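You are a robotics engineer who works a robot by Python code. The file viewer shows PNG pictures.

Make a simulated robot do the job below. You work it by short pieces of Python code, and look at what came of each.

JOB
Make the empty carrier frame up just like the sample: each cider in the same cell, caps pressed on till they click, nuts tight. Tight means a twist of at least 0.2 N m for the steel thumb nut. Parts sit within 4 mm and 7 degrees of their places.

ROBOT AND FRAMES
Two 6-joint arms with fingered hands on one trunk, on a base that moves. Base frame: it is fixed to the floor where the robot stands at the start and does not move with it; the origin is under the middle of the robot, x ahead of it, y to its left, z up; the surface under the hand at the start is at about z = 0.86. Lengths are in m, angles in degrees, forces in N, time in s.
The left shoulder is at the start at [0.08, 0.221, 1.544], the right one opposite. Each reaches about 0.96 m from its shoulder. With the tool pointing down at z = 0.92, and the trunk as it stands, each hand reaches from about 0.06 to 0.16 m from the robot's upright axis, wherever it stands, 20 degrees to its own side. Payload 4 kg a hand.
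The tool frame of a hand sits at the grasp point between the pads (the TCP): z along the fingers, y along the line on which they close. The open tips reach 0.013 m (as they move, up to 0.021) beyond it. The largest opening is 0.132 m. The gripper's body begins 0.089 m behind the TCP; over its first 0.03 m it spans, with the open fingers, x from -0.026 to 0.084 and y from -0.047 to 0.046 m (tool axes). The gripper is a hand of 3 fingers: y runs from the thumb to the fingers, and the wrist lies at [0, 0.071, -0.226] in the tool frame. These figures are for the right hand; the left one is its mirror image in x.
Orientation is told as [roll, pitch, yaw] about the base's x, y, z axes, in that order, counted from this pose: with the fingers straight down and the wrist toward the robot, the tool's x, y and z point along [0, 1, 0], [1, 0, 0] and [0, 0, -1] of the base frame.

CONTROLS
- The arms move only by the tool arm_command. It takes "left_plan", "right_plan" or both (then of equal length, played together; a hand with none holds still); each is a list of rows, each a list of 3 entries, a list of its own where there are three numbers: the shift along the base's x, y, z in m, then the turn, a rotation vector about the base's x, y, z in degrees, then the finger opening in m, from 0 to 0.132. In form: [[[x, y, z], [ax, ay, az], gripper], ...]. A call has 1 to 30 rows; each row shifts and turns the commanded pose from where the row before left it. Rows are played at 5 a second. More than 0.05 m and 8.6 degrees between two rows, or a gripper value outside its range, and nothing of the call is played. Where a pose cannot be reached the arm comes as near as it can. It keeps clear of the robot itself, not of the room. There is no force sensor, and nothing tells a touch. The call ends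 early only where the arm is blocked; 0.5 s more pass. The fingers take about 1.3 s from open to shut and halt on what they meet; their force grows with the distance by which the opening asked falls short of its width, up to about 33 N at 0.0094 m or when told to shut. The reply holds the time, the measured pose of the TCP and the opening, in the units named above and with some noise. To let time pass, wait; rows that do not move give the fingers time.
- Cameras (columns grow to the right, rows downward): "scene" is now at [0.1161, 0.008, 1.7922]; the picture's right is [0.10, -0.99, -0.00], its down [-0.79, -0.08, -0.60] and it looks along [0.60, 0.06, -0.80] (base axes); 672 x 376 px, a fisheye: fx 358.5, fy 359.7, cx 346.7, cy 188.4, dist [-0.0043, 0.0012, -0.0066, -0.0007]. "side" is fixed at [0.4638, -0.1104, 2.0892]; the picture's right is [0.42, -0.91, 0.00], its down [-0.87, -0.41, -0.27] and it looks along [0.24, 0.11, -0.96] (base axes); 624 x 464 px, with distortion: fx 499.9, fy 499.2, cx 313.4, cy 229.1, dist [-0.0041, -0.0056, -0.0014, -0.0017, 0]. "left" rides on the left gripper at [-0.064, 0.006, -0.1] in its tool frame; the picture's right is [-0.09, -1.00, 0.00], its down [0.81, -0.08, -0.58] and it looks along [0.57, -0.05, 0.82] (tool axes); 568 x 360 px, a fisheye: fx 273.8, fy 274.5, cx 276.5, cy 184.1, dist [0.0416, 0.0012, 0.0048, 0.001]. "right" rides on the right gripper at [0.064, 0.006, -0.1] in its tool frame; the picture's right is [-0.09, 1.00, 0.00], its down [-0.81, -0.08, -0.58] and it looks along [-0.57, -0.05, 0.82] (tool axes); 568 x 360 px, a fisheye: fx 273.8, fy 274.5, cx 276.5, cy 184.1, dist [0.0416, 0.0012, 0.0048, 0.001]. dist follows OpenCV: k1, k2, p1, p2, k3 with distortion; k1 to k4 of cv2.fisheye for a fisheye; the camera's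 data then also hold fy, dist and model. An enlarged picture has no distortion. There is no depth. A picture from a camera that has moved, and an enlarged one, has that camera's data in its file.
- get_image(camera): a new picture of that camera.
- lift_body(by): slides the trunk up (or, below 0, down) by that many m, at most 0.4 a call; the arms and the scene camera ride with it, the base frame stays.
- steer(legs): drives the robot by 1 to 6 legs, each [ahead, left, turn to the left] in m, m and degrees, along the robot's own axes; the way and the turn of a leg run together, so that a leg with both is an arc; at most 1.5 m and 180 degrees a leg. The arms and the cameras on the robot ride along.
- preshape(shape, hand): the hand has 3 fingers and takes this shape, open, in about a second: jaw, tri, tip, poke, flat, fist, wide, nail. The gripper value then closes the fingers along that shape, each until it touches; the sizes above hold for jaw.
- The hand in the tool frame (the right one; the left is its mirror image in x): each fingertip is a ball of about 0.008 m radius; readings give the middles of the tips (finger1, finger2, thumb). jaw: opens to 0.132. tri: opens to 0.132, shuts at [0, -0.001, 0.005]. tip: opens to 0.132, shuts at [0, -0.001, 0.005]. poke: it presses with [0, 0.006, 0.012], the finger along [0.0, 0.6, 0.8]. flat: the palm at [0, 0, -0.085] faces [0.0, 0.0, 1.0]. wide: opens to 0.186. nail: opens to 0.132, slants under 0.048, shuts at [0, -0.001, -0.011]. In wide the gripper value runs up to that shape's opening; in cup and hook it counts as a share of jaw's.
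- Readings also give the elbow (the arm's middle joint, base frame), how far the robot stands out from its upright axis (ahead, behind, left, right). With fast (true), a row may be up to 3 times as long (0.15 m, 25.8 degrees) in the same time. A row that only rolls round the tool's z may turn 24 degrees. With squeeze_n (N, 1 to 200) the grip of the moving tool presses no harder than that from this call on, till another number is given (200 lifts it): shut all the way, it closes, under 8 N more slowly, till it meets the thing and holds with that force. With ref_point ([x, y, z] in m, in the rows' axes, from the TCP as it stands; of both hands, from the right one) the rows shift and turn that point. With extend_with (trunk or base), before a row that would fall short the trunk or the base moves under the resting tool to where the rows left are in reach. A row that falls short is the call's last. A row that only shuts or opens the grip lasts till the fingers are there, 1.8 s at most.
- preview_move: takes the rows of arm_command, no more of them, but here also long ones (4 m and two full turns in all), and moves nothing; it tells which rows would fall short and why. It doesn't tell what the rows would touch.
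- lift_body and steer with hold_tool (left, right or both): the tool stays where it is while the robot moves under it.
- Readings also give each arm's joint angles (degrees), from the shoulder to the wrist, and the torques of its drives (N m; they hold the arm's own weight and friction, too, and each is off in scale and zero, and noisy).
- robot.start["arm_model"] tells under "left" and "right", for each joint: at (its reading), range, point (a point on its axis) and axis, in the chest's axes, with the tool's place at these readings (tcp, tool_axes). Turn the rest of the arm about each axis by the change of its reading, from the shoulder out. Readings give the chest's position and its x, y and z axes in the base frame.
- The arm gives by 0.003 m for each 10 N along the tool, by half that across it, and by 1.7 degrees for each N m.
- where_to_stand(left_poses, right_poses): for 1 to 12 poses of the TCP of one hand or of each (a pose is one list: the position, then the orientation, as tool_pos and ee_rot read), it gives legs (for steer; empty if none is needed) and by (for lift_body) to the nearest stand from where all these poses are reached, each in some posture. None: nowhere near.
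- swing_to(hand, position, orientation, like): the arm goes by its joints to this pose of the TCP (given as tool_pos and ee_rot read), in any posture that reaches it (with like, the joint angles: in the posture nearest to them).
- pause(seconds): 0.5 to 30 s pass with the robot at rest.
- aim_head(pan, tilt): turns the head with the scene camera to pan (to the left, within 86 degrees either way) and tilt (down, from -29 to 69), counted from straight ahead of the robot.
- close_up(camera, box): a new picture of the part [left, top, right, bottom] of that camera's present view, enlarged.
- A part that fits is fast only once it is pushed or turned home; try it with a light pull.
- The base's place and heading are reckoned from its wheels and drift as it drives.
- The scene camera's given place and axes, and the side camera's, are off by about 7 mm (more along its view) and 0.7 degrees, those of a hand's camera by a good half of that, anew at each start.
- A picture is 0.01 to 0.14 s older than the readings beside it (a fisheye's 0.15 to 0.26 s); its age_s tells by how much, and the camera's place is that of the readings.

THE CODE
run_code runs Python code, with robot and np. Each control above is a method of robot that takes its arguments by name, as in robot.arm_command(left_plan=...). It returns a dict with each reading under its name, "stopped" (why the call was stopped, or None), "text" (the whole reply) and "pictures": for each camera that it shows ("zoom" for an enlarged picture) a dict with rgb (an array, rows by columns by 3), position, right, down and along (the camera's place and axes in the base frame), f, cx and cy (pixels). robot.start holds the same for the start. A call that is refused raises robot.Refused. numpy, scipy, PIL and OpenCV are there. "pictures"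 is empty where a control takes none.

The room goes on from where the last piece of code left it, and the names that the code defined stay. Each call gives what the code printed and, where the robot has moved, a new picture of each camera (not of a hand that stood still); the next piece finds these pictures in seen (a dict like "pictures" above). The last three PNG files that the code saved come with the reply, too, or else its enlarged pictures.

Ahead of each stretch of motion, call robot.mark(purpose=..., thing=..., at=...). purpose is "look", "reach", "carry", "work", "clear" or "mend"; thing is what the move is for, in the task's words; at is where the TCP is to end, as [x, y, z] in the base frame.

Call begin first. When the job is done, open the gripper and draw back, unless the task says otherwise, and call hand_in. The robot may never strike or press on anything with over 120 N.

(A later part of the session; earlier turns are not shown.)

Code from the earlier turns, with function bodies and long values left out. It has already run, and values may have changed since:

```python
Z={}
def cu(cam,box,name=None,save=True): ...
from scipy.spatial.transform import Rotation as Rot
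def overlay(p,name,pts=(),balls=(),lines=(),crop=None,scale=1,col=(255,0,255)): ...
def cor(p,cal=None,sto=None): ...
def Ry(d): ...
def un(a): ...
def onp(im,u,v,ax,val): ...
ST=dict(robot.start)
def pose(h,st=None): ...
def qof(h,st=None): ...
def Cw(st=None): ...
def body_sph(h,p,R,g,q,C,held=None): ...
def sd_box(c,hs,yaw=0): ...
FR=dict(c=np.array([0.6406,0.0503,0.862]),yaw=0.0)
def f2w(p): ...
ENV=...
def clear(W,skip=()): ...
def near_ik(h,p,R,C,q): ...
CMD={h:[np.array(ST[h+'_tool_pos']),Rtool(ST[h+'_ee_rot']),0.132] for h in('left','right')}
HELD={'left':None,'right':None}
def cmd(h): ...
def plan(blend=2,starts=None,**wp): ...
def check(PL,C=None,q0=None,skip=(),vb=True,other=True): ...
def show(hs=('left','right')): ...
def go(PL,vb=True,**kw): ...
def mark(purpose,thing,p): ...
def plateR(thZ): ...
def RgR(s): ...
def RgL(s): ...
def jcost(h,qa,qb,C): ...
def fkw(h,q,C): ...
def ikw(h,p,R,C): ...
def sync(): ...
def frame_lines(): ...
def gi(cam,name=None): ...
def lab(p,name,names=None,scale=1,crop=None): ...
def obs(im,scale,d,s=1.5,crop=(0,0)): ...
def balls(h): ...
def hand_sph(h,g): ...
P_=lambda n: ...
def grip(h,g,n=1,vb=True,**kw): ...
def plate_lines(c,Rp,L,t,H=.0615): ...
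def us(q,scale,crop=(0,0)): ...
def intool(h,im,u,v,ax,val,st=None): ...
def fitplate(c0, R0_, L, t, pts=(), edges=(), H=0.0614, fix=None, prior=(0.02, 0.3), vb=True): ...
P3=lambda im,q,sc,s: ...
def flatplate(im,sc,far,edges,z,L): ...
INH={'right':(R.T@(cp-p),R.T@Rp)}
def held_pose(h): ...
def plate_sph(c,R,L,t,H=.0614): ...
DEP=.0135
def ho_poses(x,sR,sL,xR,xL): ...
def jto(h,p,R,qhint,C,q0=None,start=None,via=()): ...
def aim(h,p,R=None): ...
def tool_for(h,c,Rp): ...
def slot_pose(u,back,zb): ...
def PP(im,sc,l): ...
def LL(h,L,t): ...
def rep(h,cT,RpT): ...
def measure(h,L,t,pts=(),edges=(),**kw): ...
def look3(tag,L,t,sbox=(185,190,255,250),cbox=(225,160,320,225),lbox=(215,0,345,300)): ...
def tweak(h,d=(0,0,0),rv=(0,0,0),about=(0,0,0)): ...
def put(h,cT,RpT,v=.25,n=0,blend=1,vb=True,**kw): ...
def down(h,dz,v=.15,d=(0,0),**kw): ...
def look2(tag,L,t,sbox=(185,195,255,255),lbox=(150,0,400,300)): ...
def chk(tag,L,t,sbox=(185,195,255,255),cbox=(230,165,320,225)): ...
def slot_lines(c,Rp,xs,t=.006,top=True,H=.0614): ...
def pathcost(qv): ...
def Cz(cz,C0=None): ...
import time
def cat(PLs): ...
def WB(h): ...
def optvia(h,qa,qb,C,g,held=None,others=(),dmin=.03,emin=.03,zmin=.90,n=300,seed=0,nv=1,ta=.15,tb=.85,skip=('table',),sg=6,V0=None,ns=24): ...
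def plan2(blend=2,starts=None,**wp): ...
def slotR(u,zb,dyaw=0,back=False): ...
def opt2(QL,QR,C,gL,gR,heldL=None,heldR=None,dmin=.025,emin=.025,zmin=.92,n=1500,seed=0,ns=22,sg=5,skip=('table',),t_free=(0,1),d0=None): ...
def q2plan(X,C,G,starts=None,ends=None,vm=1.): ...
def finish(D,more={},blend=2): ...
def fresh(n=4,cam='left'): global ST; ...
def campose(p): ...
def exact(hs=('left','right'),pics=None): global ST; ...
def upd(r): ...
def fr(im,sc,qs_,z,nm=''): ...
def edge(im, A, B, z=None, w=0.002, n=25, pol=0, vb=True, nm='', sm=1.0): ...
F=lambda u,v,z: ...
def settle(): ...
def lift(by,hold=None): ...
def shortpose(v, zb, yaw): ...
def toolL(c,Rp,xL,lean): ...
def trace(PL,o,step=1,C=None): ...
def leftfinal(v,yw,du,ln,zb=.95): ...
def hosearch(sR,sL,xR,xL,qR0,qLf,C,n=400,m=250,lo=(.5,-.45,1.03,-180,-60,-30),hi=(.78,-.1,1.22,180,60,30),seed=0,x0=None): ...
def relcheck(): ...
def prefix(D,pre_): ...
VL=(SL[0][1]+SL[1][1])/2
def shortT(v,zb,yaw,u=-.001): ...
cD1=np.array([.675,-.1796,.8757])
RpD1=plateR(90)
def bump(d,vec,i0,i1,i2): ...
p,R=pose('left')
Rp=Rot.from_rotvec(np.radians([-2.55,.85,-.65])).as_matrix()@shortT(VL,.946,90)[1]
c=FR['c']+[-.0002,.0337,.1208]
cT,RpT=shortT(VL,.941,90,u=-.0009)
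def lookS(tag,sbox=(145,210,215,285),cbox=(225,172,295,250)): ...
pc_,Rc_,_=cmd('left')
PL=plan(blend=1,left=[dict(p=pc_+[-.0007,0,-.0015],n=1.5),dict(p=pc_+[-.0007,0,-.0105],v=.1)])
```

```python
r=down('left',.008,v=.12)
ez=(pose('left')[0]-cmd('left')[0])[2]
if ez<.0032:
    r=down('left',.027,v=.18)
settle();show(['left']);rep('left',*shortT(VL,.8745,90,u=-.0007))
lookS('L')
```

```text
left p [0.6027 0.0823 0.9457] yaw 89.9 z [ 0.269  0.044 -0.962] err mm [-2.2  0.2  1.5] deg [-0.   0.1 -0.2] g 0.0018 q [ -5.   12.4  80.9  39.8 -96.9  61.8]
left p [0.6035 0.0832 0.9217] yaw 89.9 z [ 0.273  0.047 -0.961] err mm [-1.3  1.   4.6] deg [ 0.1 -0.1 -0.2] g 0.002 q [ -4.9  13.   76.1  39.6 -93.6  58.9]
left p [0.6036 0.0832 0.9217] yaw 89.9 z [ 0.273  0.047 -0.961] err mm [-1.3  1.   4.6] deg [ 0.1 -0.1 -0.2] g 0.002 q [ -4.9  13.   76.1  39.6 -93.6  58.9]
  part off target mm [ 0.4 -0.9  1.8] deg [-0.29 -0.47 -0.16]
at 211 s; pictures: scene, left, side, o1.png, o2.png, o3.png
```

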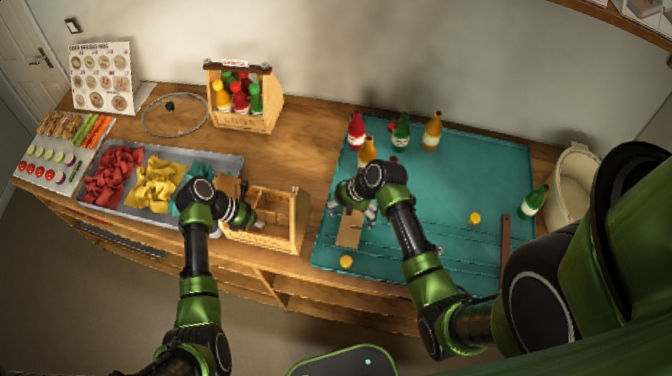

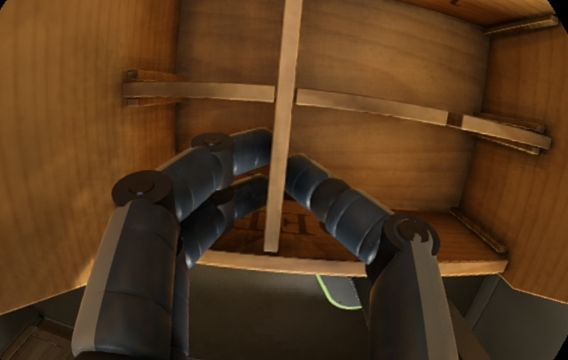

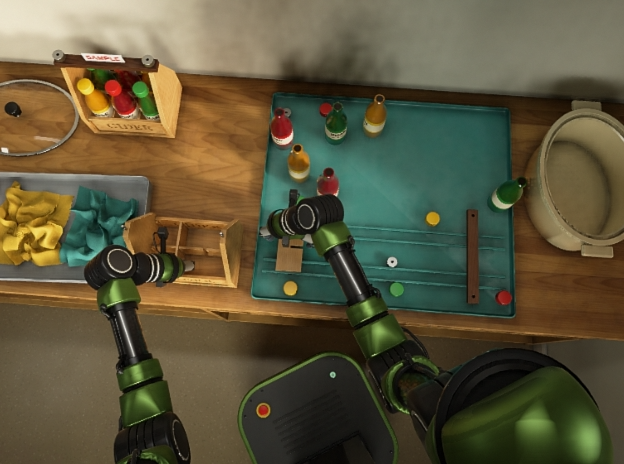

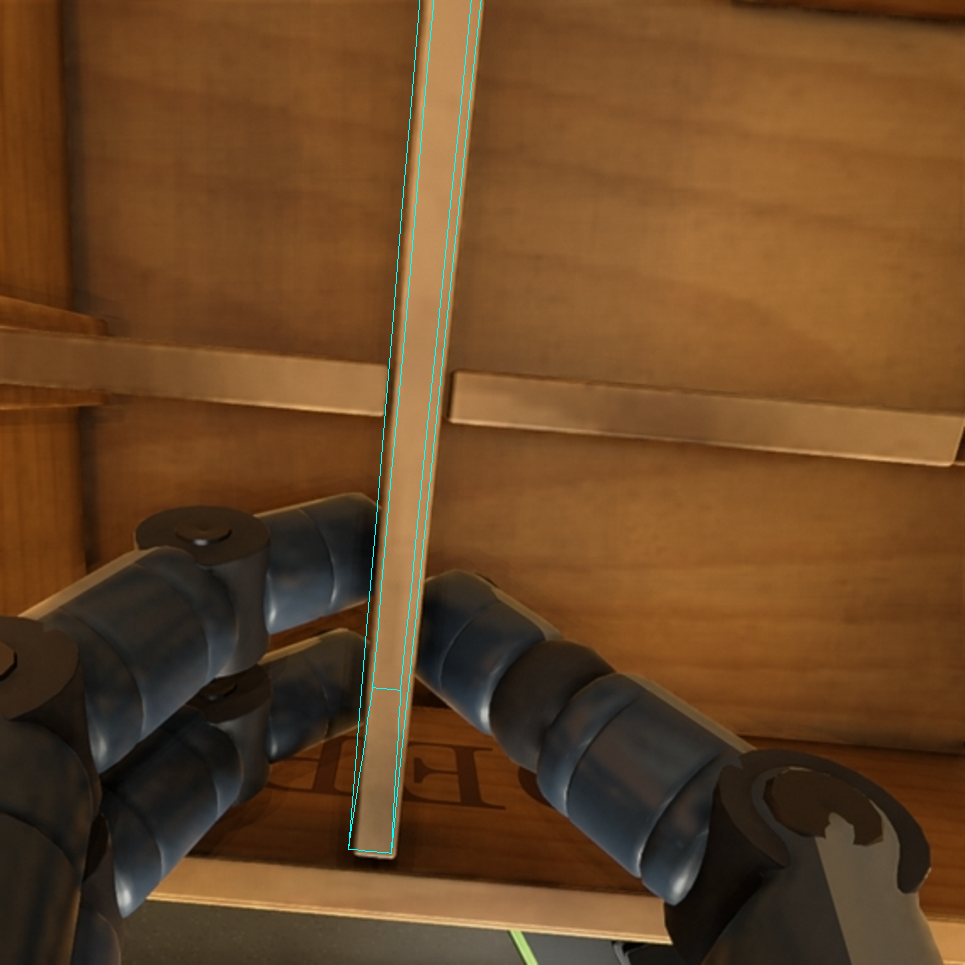

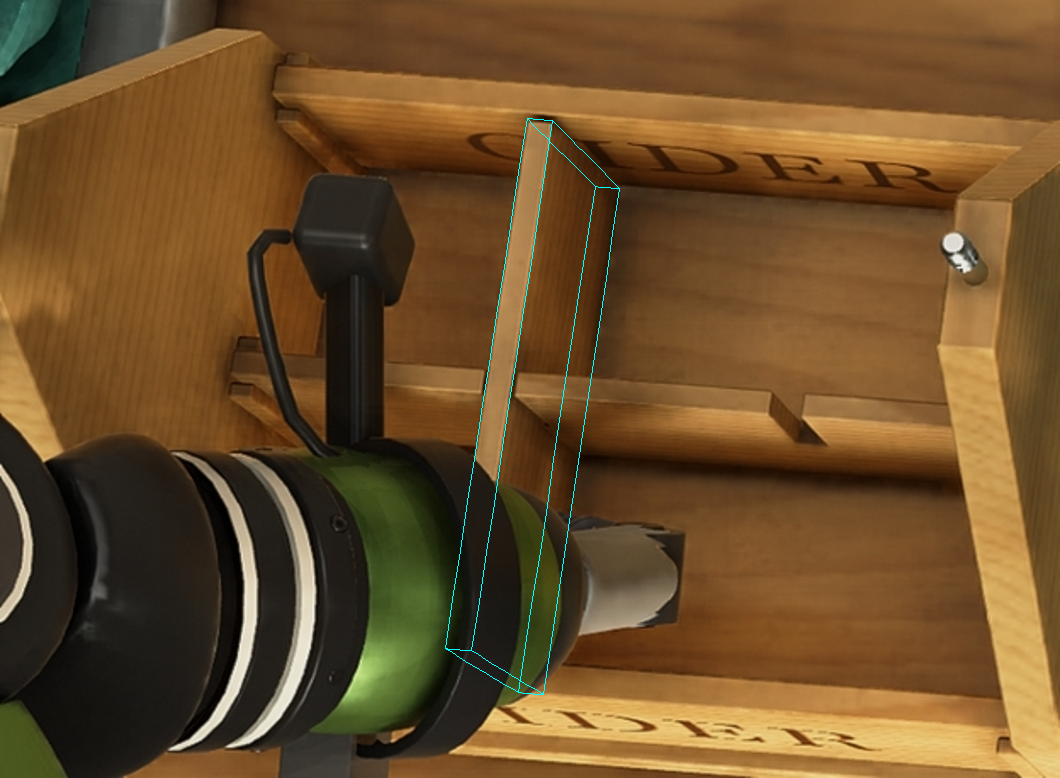

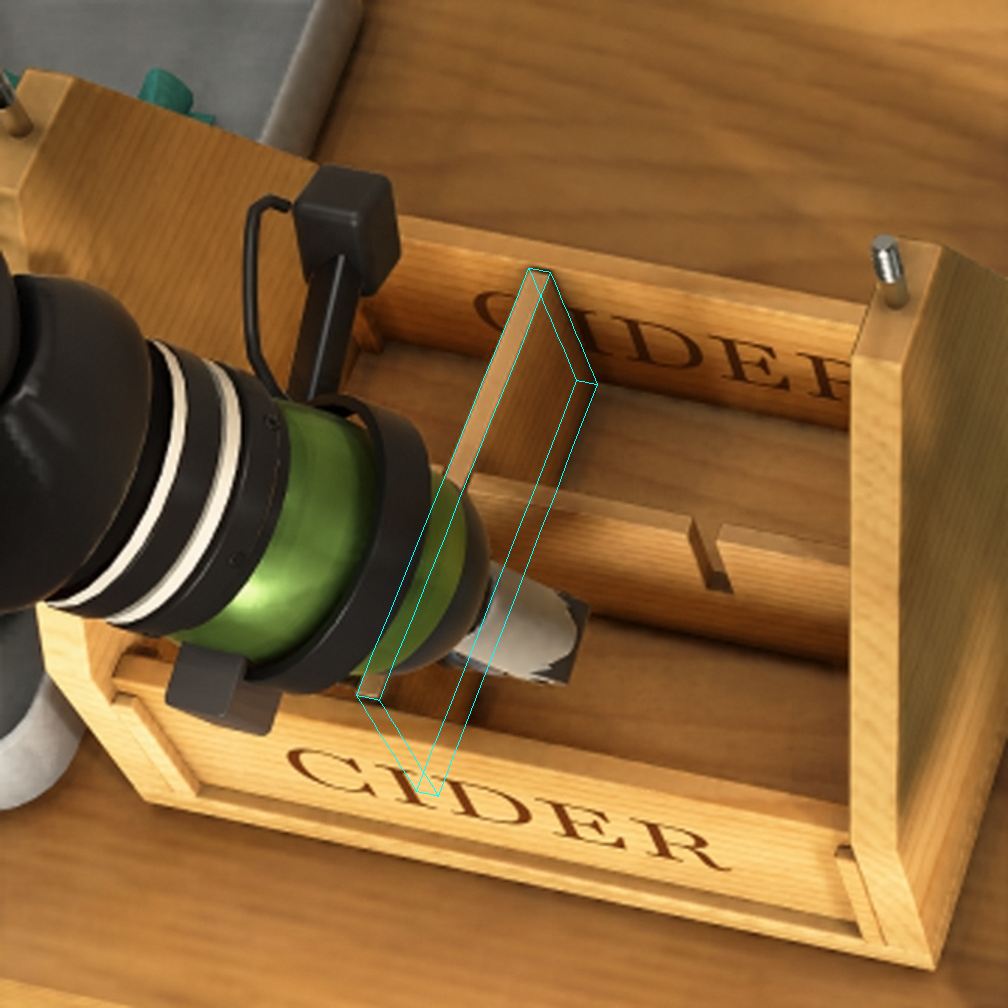

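```python
ENV['divSL']=sd_box(f2w([-.0007,VL,.0425]),(.062,.003,.0312))
cu('right',[190,30,370,260],'rV',False)
overlay(cor(Z['rV']),'o1',lines=plate_lines(cD1,RpD1,.124,.006)+slot_lines(cD1,RpD1,[0],top=False),scale=1.7,col=(0,255,255))
```

```text
at 211 s; pictures: o1.png
```

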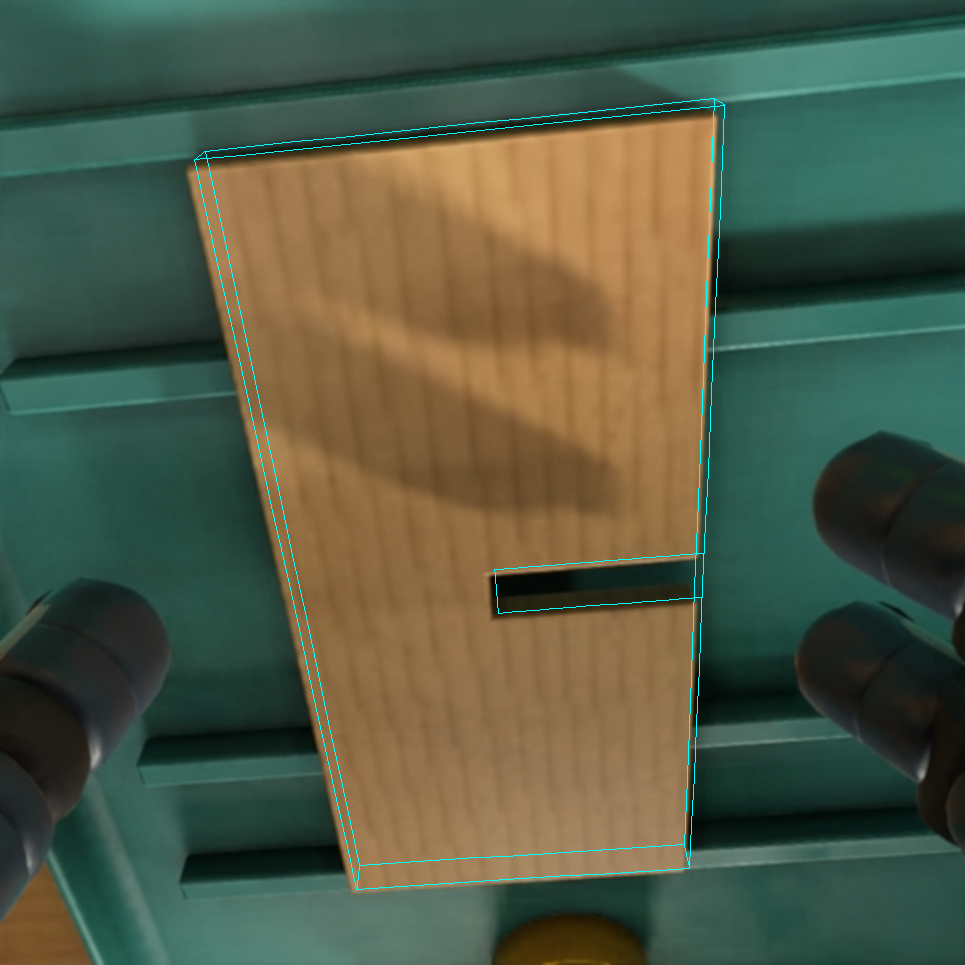

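```python
P4=[onp('rV',*us(q,1.7),2,.8787) for q in((187,171),(718,115),(353,893),(687,871))]
cD1=np.mean(P4,0);cD1[2]=.8757;ax=un(P4[0]+P4[1]-P4[2]-P4[3]);th=np.degrees(np.arctan2(ax[1],ax[0]));print(cD1,th,onp('rV',*us((720,348),1.7),2,.8727))
RpD1=plateR(90+th)
pgR=cD1+RpD1@[.0115,0,0];pgR[2]=.8808;RgR_=RpD1@RgR(-1)
HELD['left']=None
PL=plan2(blend=1.5,right=[dict(**aim('right',pgR+[0,0,.008],RgR_),v=.35),dict(**aim('right',pgR,RgR_),v=.2)],left=[dict(g=.018,n=4)])
mark('reach','short divider',pgR)
r=go(PL,squeeze_n=200)
r=grip('right',0,squeeze_n=15)
p,R=pose('right');INH['right']=(R.T@(cD1-p),R.T@RpD1);print(INH['right'][0]);HELD['right']=plate_sph(*INH['right'],.124,.006)
cu('right',[180,0,380,290],'rW',False)
overlay(cor(Z['rW']),'o1',lines=plate_lines(cD1,RpD1,.124,.006)+slot_lines(cD1,RpD1,[0],top=False),scale=1.7,col=(0,255,255))
cu('left',[170,0,400,280],'lW',False);overlay(cor(Z['lW']),'o2',scale=1.5)
```

```text
[ 0.6741 -0.1788  0.8757] 0.13314708902483074 [ 0.7069 -0.2124  0.8727]
right p [ 0.6858 -0.1799  0.8811] yaw -89.8 z [-0.002 -0.002 -1.   ] err mm [-0.1  0.1 -0.6] deg [-0.2  0.2  0.1] g 0.0793 q [  1.3   1.2  85.1  36.9 -68.7 110.9]
left p [0.6028 0.083  0.9171] yaw 90.0 z [ 0.271  0.047 -0.961] err mm [-2.   0.8 -0.1] deg [ 0.1  0.  -0. ] g 0.0184 q [ -4.9  12.9  75.7  39.6 -93.3  58.7]
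right p [ 0.6858 -0.1799  0.8811] yaw -89.9 z [-0.001 -0.002 -1.   ] err mm [-0.1  0.  -0.6] deg [-0.2  0.2  0. ] g 0.0564 q [  1.3   1.2  85.1  36.9 -68.7 110.9]
  tips [[0.0117, 0.0369, 0.0051], [-0.0119, 0.0352, 0.0048], [0.0004, -0.0365, 0.0037]]
[-0.0117 -0.0012  0.0054]
at 215 s; pictures: scene, right, left, side, o1.png, o2.png
```

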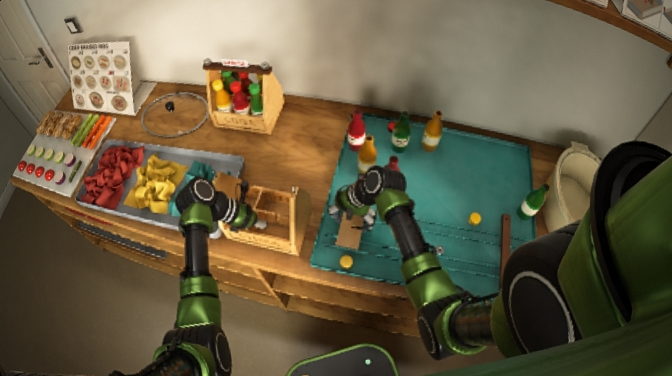

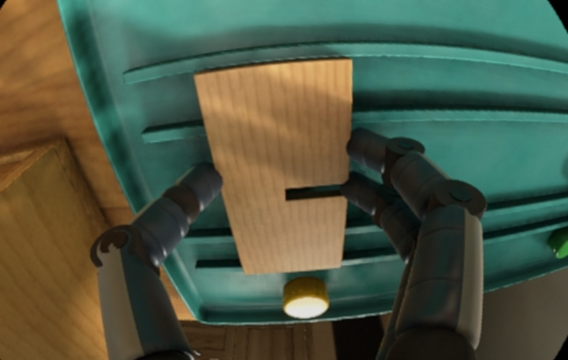

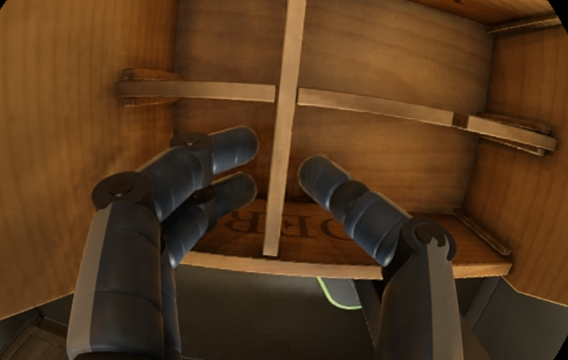

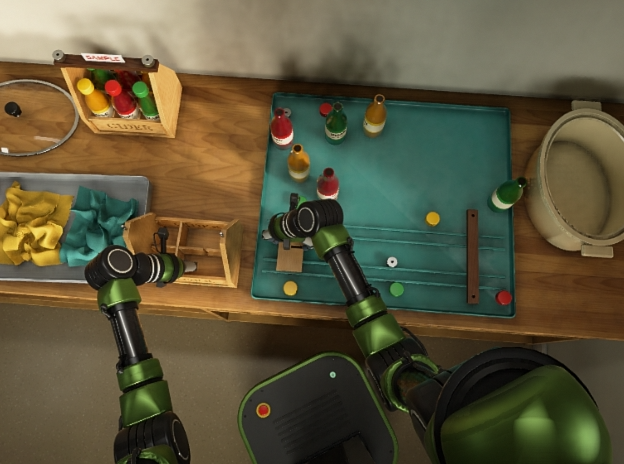

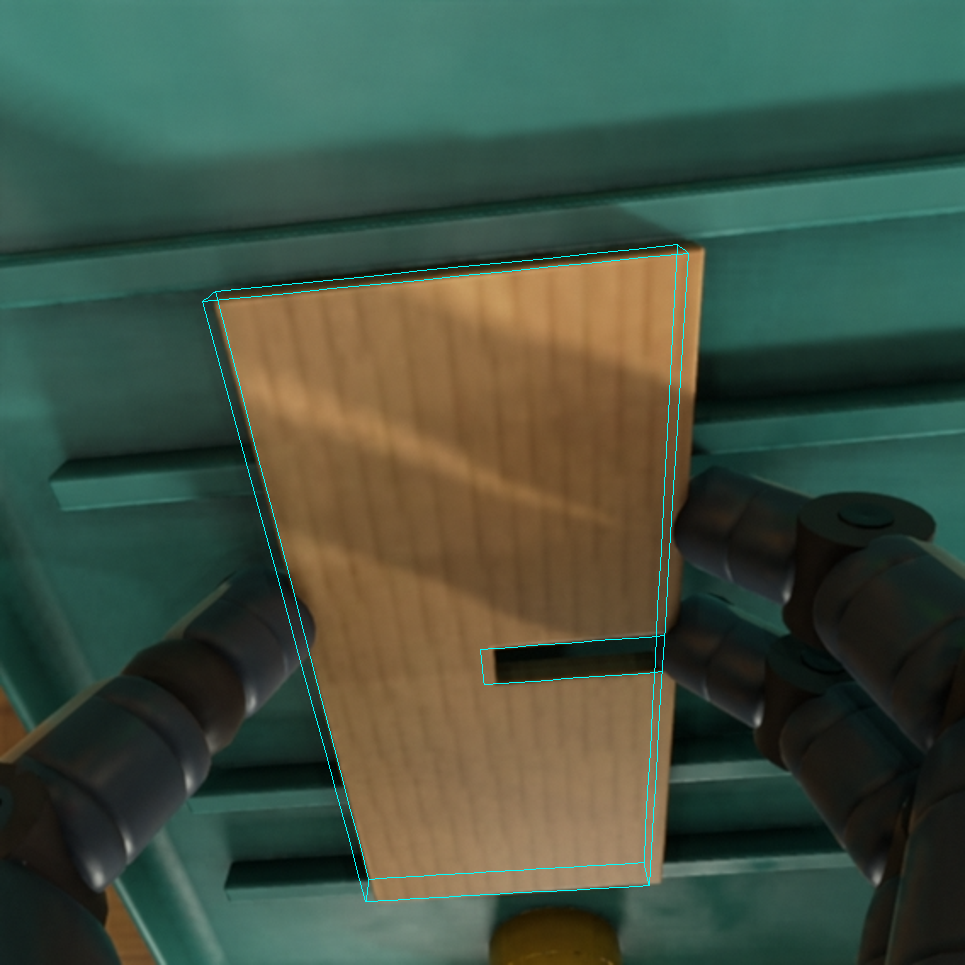

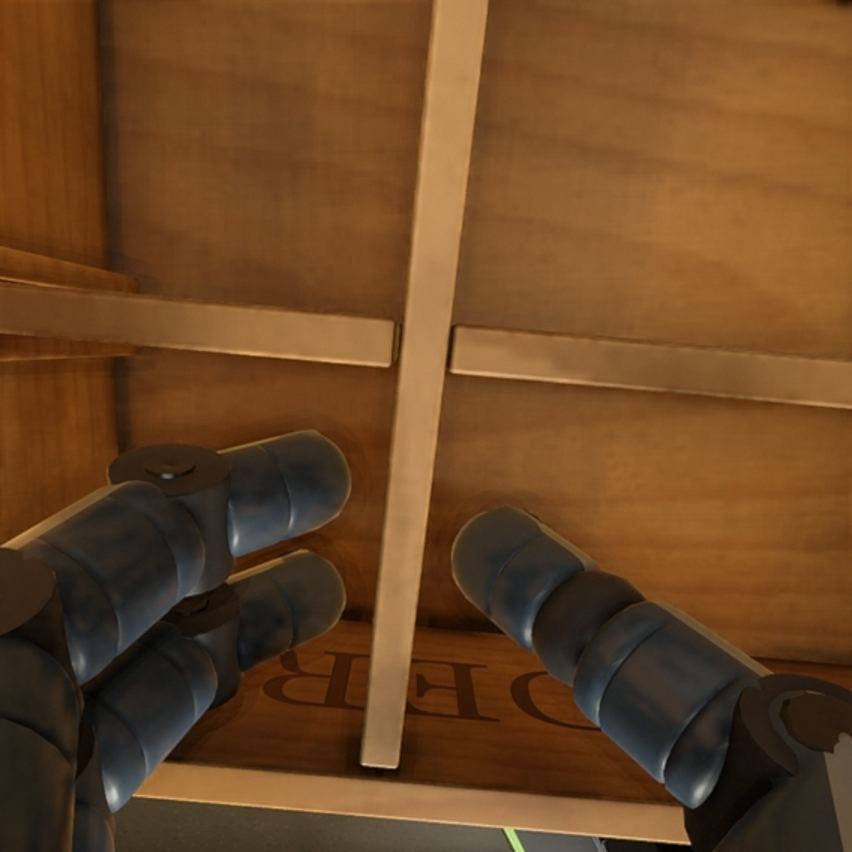

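```python
pts=PP('rW',1.7,[((215,304),(1,-1,1)),((704,249),(1,-1,-1)),((372,899),(-1,-1,1)),((661,882),(-1,-1,-1)),((494,649),(.0039,-1,0.0)),((496,684),(-.0039,-1,0.0))])
c,Rp=measure('right',.124,.006,pts=pts,prior=(.002,.02),H=.0618)
sync();C=Cw()
LEAN=-15.;xR=-INH['right'][0][0];xL=-.034
qLf,x_=leftfinal(-.033,-90,-.034,15);print(qLf,x_)
x,I=hosearch(-1,-1,xR,xL,qof('right'),qLf,C,n=100,m=300,lo=(.62,-.25,1.09,50,-60,-25),hi=(.76,-.1,1.2,130,0,25),x0=[.74,-.12,1.10,92,-44,4])
print(x.round(3),I);HO5,HI5=x,I
(pR,RR),(pL,RL),RpH=ho_poses(HO5,-1,-1,xR,xL)
pT,RTl=tool_for('right',HO5[:3],RpH)
pre=pL-RL[:,2]*.045
qRh=near_ik('right',pT,RTl,C,HI5['qR']);qLh=near_ik('left',pre,RL,C,HI5['qL']);print(qRh,qLh,clear(body_sph('right',pT,RTl,.057,qRh,C,HELD['right'])),clear(body_sph('left',pre,RL,.03,qLh,C)))
pl_,Rl_,_=cmd('left');pr_,Rr_,_=cmd('right')
upL=pl_+[0,-.002,.045];upR=pr_+[-.002,-.003,.03]
qa=near_ik('left',upL,Rl_,C,qof('left'));qb=near_ik('right',upR,Rr_,C,qof('right'))
QL=[qa+(qLh-qa)*t+np.array([0,4,14,0,-5,0])*w for t,w in((0,0),(.1,.8),(.35,1.1),(.65,.8),(.9,.3),(1,0))]
QR=[qb+(qRh-qb)*t for t in(0,.25,.5,.75,.95,1)]
t0=time.time();X=opt2(QL,QR,C,.025,.057,heldR=HELD['right'],n=900,ns=24,emin=.028,dmin=.03,sg=5,zmin=.90);print(time.time()-t0)
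D=q2plan(X,C,{'left':(.018,.034),'right':(0,0)},starts={'left':(upL,Rl_),'right':(upR,Rr_)},ends={'left':(pre,RL),'right':(pT,RTl)},vm=.9)
D=prefix(D,{'left':[dict(p=upL,v=.5)],'right':[dict(p=upR,v=.35)]})
PL=finish(D);o=check(PL,skip=('table',));trace(PL,o)
```

```text
res mm [ 0.  -0.3 -0.1 -0.2  0.2 -0.  -0.4  0.2  0.5  0.2  0.  -0.3  0.3 -0.2 -0.2  0.1 -0.  -0.1] sd [0.24 0.13 0.37 0.46 0.14 0.29]
in hand [-0.0116  0.0008  0.0053] turned by [ 0.19 -0.12 -0.49]
[-29.8206   6.5352  97.0346 -39.7223 -88.3792 -89.8135] -0.034
[  0.739  -0.167   1.09   90.35  -44.636   0.604] {'c': np.float64(15.5), 'cR': np.float64(5.8), 'cL': np.float64(5.6), 'd': 0.061, 'e': 0.041, 'qR': array([ 22.265 ,   3.8039,  97.8256,  83.6528, -82.6821, 102.8889]), 'qL': array([ -29.9674,   24.7752,   86.9654,    3.8578, -100.81  ,  -79.5652]), 'f': [0.0192, 0.0194, 0.02]}
[ 22.2709   4.1682  97.8163  83.3799 -83.1455 103.7218] [ -26.5483   24.7992   92.3707    4.6185 -106.454   -82.3467] (0.059937823420999334, 'bR1', 4) (0.03303665611877722, 'wallR', 19)
cost 48.5 (0.028, np.float64(0.965), np.float64(23.6)) (0.033, np.float64(0.904), np.float64(7.3)) d [155. 155. 159. 162. 161. 157. 155. 156. 159. 165. 167. 167. 165. 159. 151. 143. 134. 121. 105.  82.  62.  45.  27.  22.]
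59.31872057914734
left rows 29 margin (6.2, 17.0, 'j4') clear (-0.0003, 'slatF', 4, 0.0) maxstep 7 q [ -27.   25.   92.    5. -106.  -82.]
right rows 29 margin (26.9, 22.0, 'j4') clear (0.0326, 'bR1', 52, 16.0) maxstep 3 q [ 22.   4.  98.  83. -83. 104.]
arm-arm [ 0.022 15.    37.    27.   ]
0 ('l', [0.605, 0.082, 0.917], '-0 slatF', 0.902) ('r', [0.686, -0.18, 0.882], '54 bR1', 0.869) [ 0.164 19.    19.   ]
1 ('l', [0.605, 0.082, 0.923], '4 slatF', 0.908) ('r', [0.686, -0.18, 0.886], '55 bR1', 0.873) [ 0.165 19.    19.   ]
2 ('l', [0.605, 0.081, 0.94], '4 divSL', 0.925) ('r', [0.685, -0.181, 0.897], '59 bR1', 0.884) [ 0.166 19.    19.   ]
3 ('l', [0.602, 0.075, 0.963], '12 divSL', 0.948) ('r', [0.685, -0.182, 0.91], '62 bR1', 0.897) [ 0.166 19.    18.   ]
4 ('l', [0.597, 0.063, 0.985], '33 wallL', 0.97) ('r', [0.687, -0.182, 0.919], '60 bR1', 0.907) [ 0.166 19.    18.   ]
5 ('l', [0.593, 0.05, 1.005], '45 wallR', 0.989) ('r', [0.689, -0.182, 0.928], '56 bR1', 0.915) [ 0.168 19.    17.   ]
6 ('l', [0.595, 0.041, 1.018], '45 wallR', 1.003) ('r', [0.693, -0.183, 0.937], '53 bR1', 0.924) [ 0.17 19.   18.  ]
7 ('l', [0.604, 0.036, 1.025], '42 wallR', 1.009) ('r', [0.697, -0.184, 0.948], '50 bR1', 0.935) [ 0.169 20.    19.   ]
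8 ('l', [0.618, 0.035, 1.025], '36 wallR', 1.009) ('r', [0.701, -0.188, 0.96], '48 bR1', 0.946) [ 0.167 20.    19.   ]
9 ('l', [0.634, 0.036, 1.023], '33 wallR', 1.005) ('r', [0.704, -0.192, 0.971], '49 bR1', 0.957) [ 0.166 19.    35.   ]
10 ('l', [0.649, 0.038, 1.022], '35 wallR', 1.003) ('r', [0.707, -0.197, 0.98], '46 bR1', 0.966) [ 0.167 19.    35.   ]
11 ('l', [0.663, 0.038, 1.024], '40 wallR', 1.004) ('r', [0.71, -0.2, 0.988], '42 bR1', 0.972) [ 0.171 19.    35.   ]
12 ('l', [0.673, 0.038, 1.029], '45 wallR', 1.007) ('r', [0.712, -0.202, 0.994], '39 bR1', 0.977) [ 0.176 19.    35.   ]
13 ('l', [0.681, 0.037, 1.034], '45 wallR', 1.011) ('r', [0.715, -0.202, 0.998], '37 bR1', 0.98) [ 0.178 29.    19.   ]
14 ('l', [0.687, 0.036, 1.04], '45 wallR', 1.016) ('r', [0.719, -0.202, 1.003], '35 bR1', 0.984) [ 0.178 29.    19.   ]
15 ('l', [0.691, 0.034, 1.045], '46 wallR', 1.02) ('r', [0.723, -0.201, 1.008], '33 bR1', 0.987) [ 0.177 15.    19.   ]
16 ('l', [0.695, 0.031, 1.05], '48 wallR', 1.025) ('r', [0.727, -0.201, 1.013], '33 bR1', 0.991) [ 0.172 15.    19.   ]
17 ('l', [0.699, 0.026, 1.055], '49 wallR', 1.029) ('r', [0.73, -0.2, 1.019], '34 bR1', 0.996) [ 0.166 15.    19.   ]
18 ('l', [0.705, 0.02, 1.06], '50 wallR', 1.034) ('r', [0.732, -0.199, 1.026], '35 bR1', 1.002) [ 0.159 15.    19.   ]
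19 ('l', [0.712, 0.014, 1.065], '50 wallR', 1.038) ('r', [0.734, -0.199, 1.033], '36 bR1', 1.008) [ 0.152 15.    19.   ]
20 ('l', [0.719, 0.006, 1.069], '50 wallR', 1.042) ('r', [0.736, -0.199, 1.04], '36 bR1', 1.014) [ 0.143 14.    19.   ]
21 ('l', [0.725, -0.005, 1.072], '49 wallR', 1.045) ('r', [0.738, -0.199, 1.046], '36 bR1', 1.021) [ 0.132 13.    19.   ]
22 ('l', [0.727, -0.018, 1.074], '48 wallR', 1.047) ('r', [0.738, -0.197, 1.053], '37 bR1', 1.027) [ 0.117 13.    19.   ]
23 ('l', [0.724, -0.035, 1.076], '44 wallR', 1.049) ('r', [0.738, -0.193, 1.06], '41 bR1', 1.033) [ 0.099 13.    19.   ]
24 ('l', [0.719, -0.055, 1.081], '35 wallR', 1.055) ('r', [0.739, -0.189, 1.067], '47 bR1', 1.04) [ 0.076 15.    43.   ]
25 ('l', [0.713, -0.075, 1.093], '29 wallR', 1.066) ('r', [0.742, -0.184, 1.075], '52 bR1', 1.048) [ 0.052 15.    41.   ]
26 ('l', [0.706, -0.096, 1.11], '27 wallR', 1.082) ('r', [0.746, -0.178, 1.084], '59 bR1', 1.056) [ 0.03 15.   39.  ]
27 ('l', [0.698, -0.115, 1.126], '31 wallR', 1.097) ('r', [0.749, -0.173, 1.091], '65 bR1', 1.064) [ 0.022 15.    37.   ]
28 ('l', [0.694, -0.124, 1.133], '33 wallR', 1.104) ('r', [0.751, -0.171, 1.094], '67 bY1', 1.067) [ 0.025 15.    35.   ]
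29 ('l', [0.694, -0.125, 1.134], '33 wallR', 1.105) ('r', [0.751, -0.171, 1.094], '67 bY1', 1.067) [ 0.025 15.    35.   ]
at 215 s; pictures: none, as the robot has not moved
```

```python
mark('carry','short divider',pT)
r=go(PL);settle()
print(ST['right_fingertips'])
c,Rp=held_pose('right')
cu('left',[130,0,430,300],'lU',False)
overlay(cor(Z['lU']),'o1',lines=LL('right',.124,.006)+slot_lines(c,Rp,[0],top=False),scale=1.7,col=(0,255,255))
cu('right',[130,0,430,300],'rU',False)
overlay(cor(Z['rU']),'o2',lines=LL('right',.124,.006)+slot_lines(c,Rp,[0],top=False),scale=1.6,col=(0,255,255))
```

```text
left p [ 0.6943 -0.124   1.1354] yaw -89.8 z [ 0.255 -0.678 -0.689] err mm [0.3 0.7 1.8] deg [ 0.1 -0.2  0.1] g 0.0322 q [ -26.5   24.3   93.5    4.6 -106.7  -82.3]
right p [ 0.7523 -0.1709  1.0945] yaw -90.4 z [-0.015  0.707 -0.707] err mm [ 1.4 -0.3  0.3] deg [-0.  -0.1  0.2] g 0.0561 q [ 22.4   4.   98.1  83.4 -83.4 103.6]
[[0.0117, 0.0369, 0.0051], [-0.0119, 0.0352, 0.0048], [0.0004, -0.0365, 0.0037]]
at 222 s; pictures: scene, right, left, side, o1.png, o2.png
```

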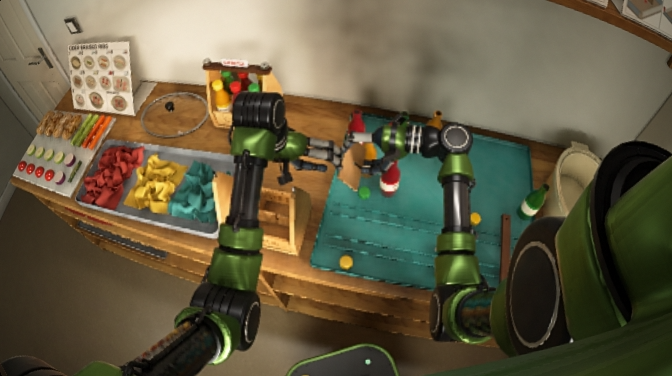

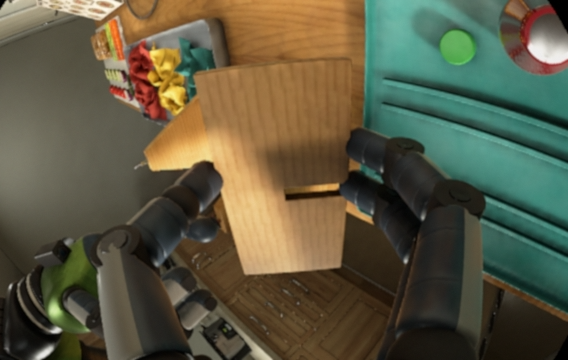

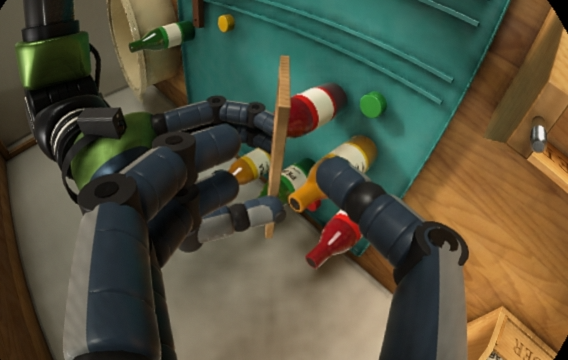

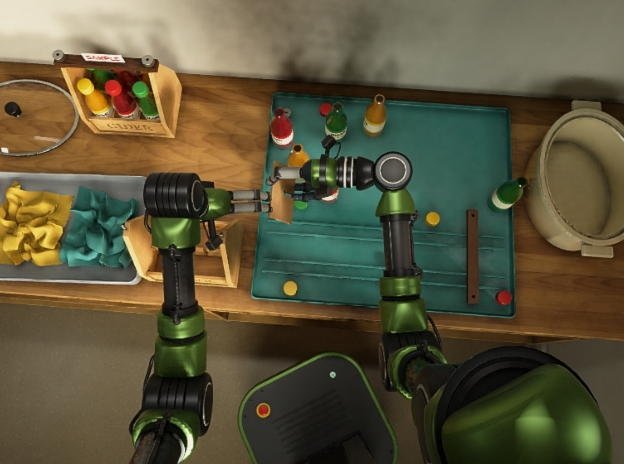

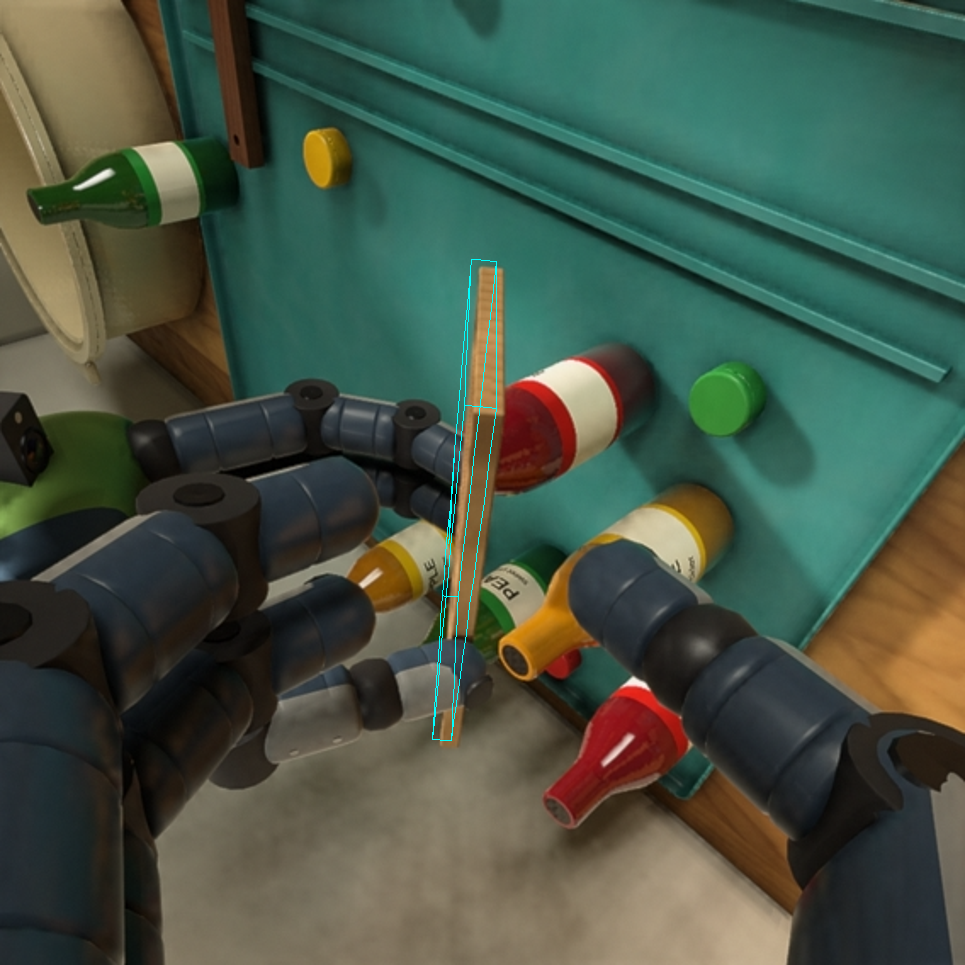

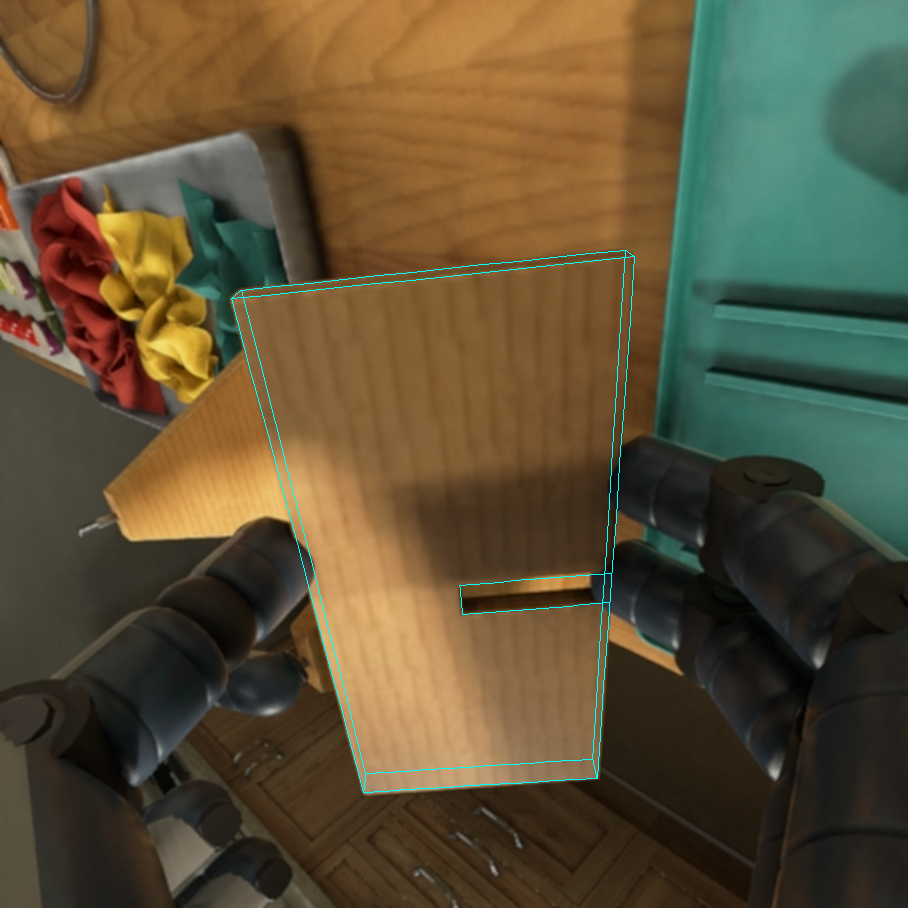

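```python
pts=PP('lU',1.7,[((479,267),(-1,-1,-1)),((504,268),(-1,1,-1)),((473,409),(-1,-1,1)),((504,411),(-1,1,1)),((439,746),(1,-1,1)),((457,748),(1,1,1))])
c,Rp=fitplate(*held_pose('right'),.124,.006,pts=pts,prior=(.003,.01),H=.0618)
print(pose('left')[1].T@(c-held_pose('right')[0]),np.degrees(Rot.from_matrix(held_pose('right')[1].T@Rp).as_rotvec()))
pL=c+Rp@[xL,0,.0307-DEP];RL=Rp@Ry(LEAN)@RgL(-1)
pl_,Rl_=pose('left')
print('left to go (tool)',Rl_.T@(pL-pl_),np.degrees(Rot.from_matrix(Rl_.T@RL).as_rotvec()))
a=aim('left',pL,RL);mid=aim('left',pL-RL[:,2]*.028,RL)
PL=plan(blend=1.5,left=[dict(**mid,v=.4),dict(**a,v=.3)])
CMD['right'][2]=.057;o=check(PL);CMD['right'][2]=0
if o['aa'][0]>.004:
    mark('reach','short divider',pL)
    r=go(PL)
    p,R=pose('left');print('off',R.T@(pL-p))
    r=grip('left',0,squeeze_n=15)
    p,R=pose('left');INH['left']=(R.T@(c-p),R.T@Rp);print(INH['left'][0])
    cu('right',[130,0,430,300],'rF',False)
    overlay(cor(Z['rF']),'o2',lines=LL('right',.124,.006),scale=1.6,col=(0,255,255))
```

```text
res mm [-0.   0.2 -0.2 -0.1 -0.1  0.  -0.1 -0.  -0.   0.2 -0.   0.2 -0.  -0.1 -0.   0.   0.2 -0.1] sd [0.35 0.29 0.32 0.25 0.2  0.13]
[ 0.0012 -0.002  -0.0006] [ 0.3546 -0.8888  0.1762]
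left to go (tool) [ 0.0011 -0.002   0.047 ] [ 0.308   0.9106 -0.248 ]
left rows 5 margin (9.0, 0.5, 'j4') clear (0.0327, 'wallR', 19, 0.0) maxstep 2 q [ -30.   24.   87.    3. -100.  -79.]
arm-arm [ 0.0124  7.     41.      3.    ]
left p [ 0.706  -0.1544  1.1021] yaw -89.5 z [ 0.266 -0.675 -0.688] err mm [-1.1  0.6  2.1] deg [-0.1 -0.1 -0.2] g 0.0322 q [ -29.9   24.    87.9    3.6 -100.3  -79.1]
off [ 0.0014 -0.0004  0.0005]
left p [ 0.7054 -0.1546  1.1005] yaw -89.5 z [ 0.265 -0.676 -0.688] err mm [-1.7  0.4  0.5] deg [-0.2 -0.  -0.3] g 0.0007 q [ -30.    24.    87.9    3.6 -100.2  -79. ]
  tips [[-0.0116, 0.01, 0.0054], [0.0124, 0.0102, 0.0062], [0.0002, -0.0076, 0.0039]]
[0.0308 0.0005 0.0246]
at 225 s; pictures: scene, left, side, o2.png
```

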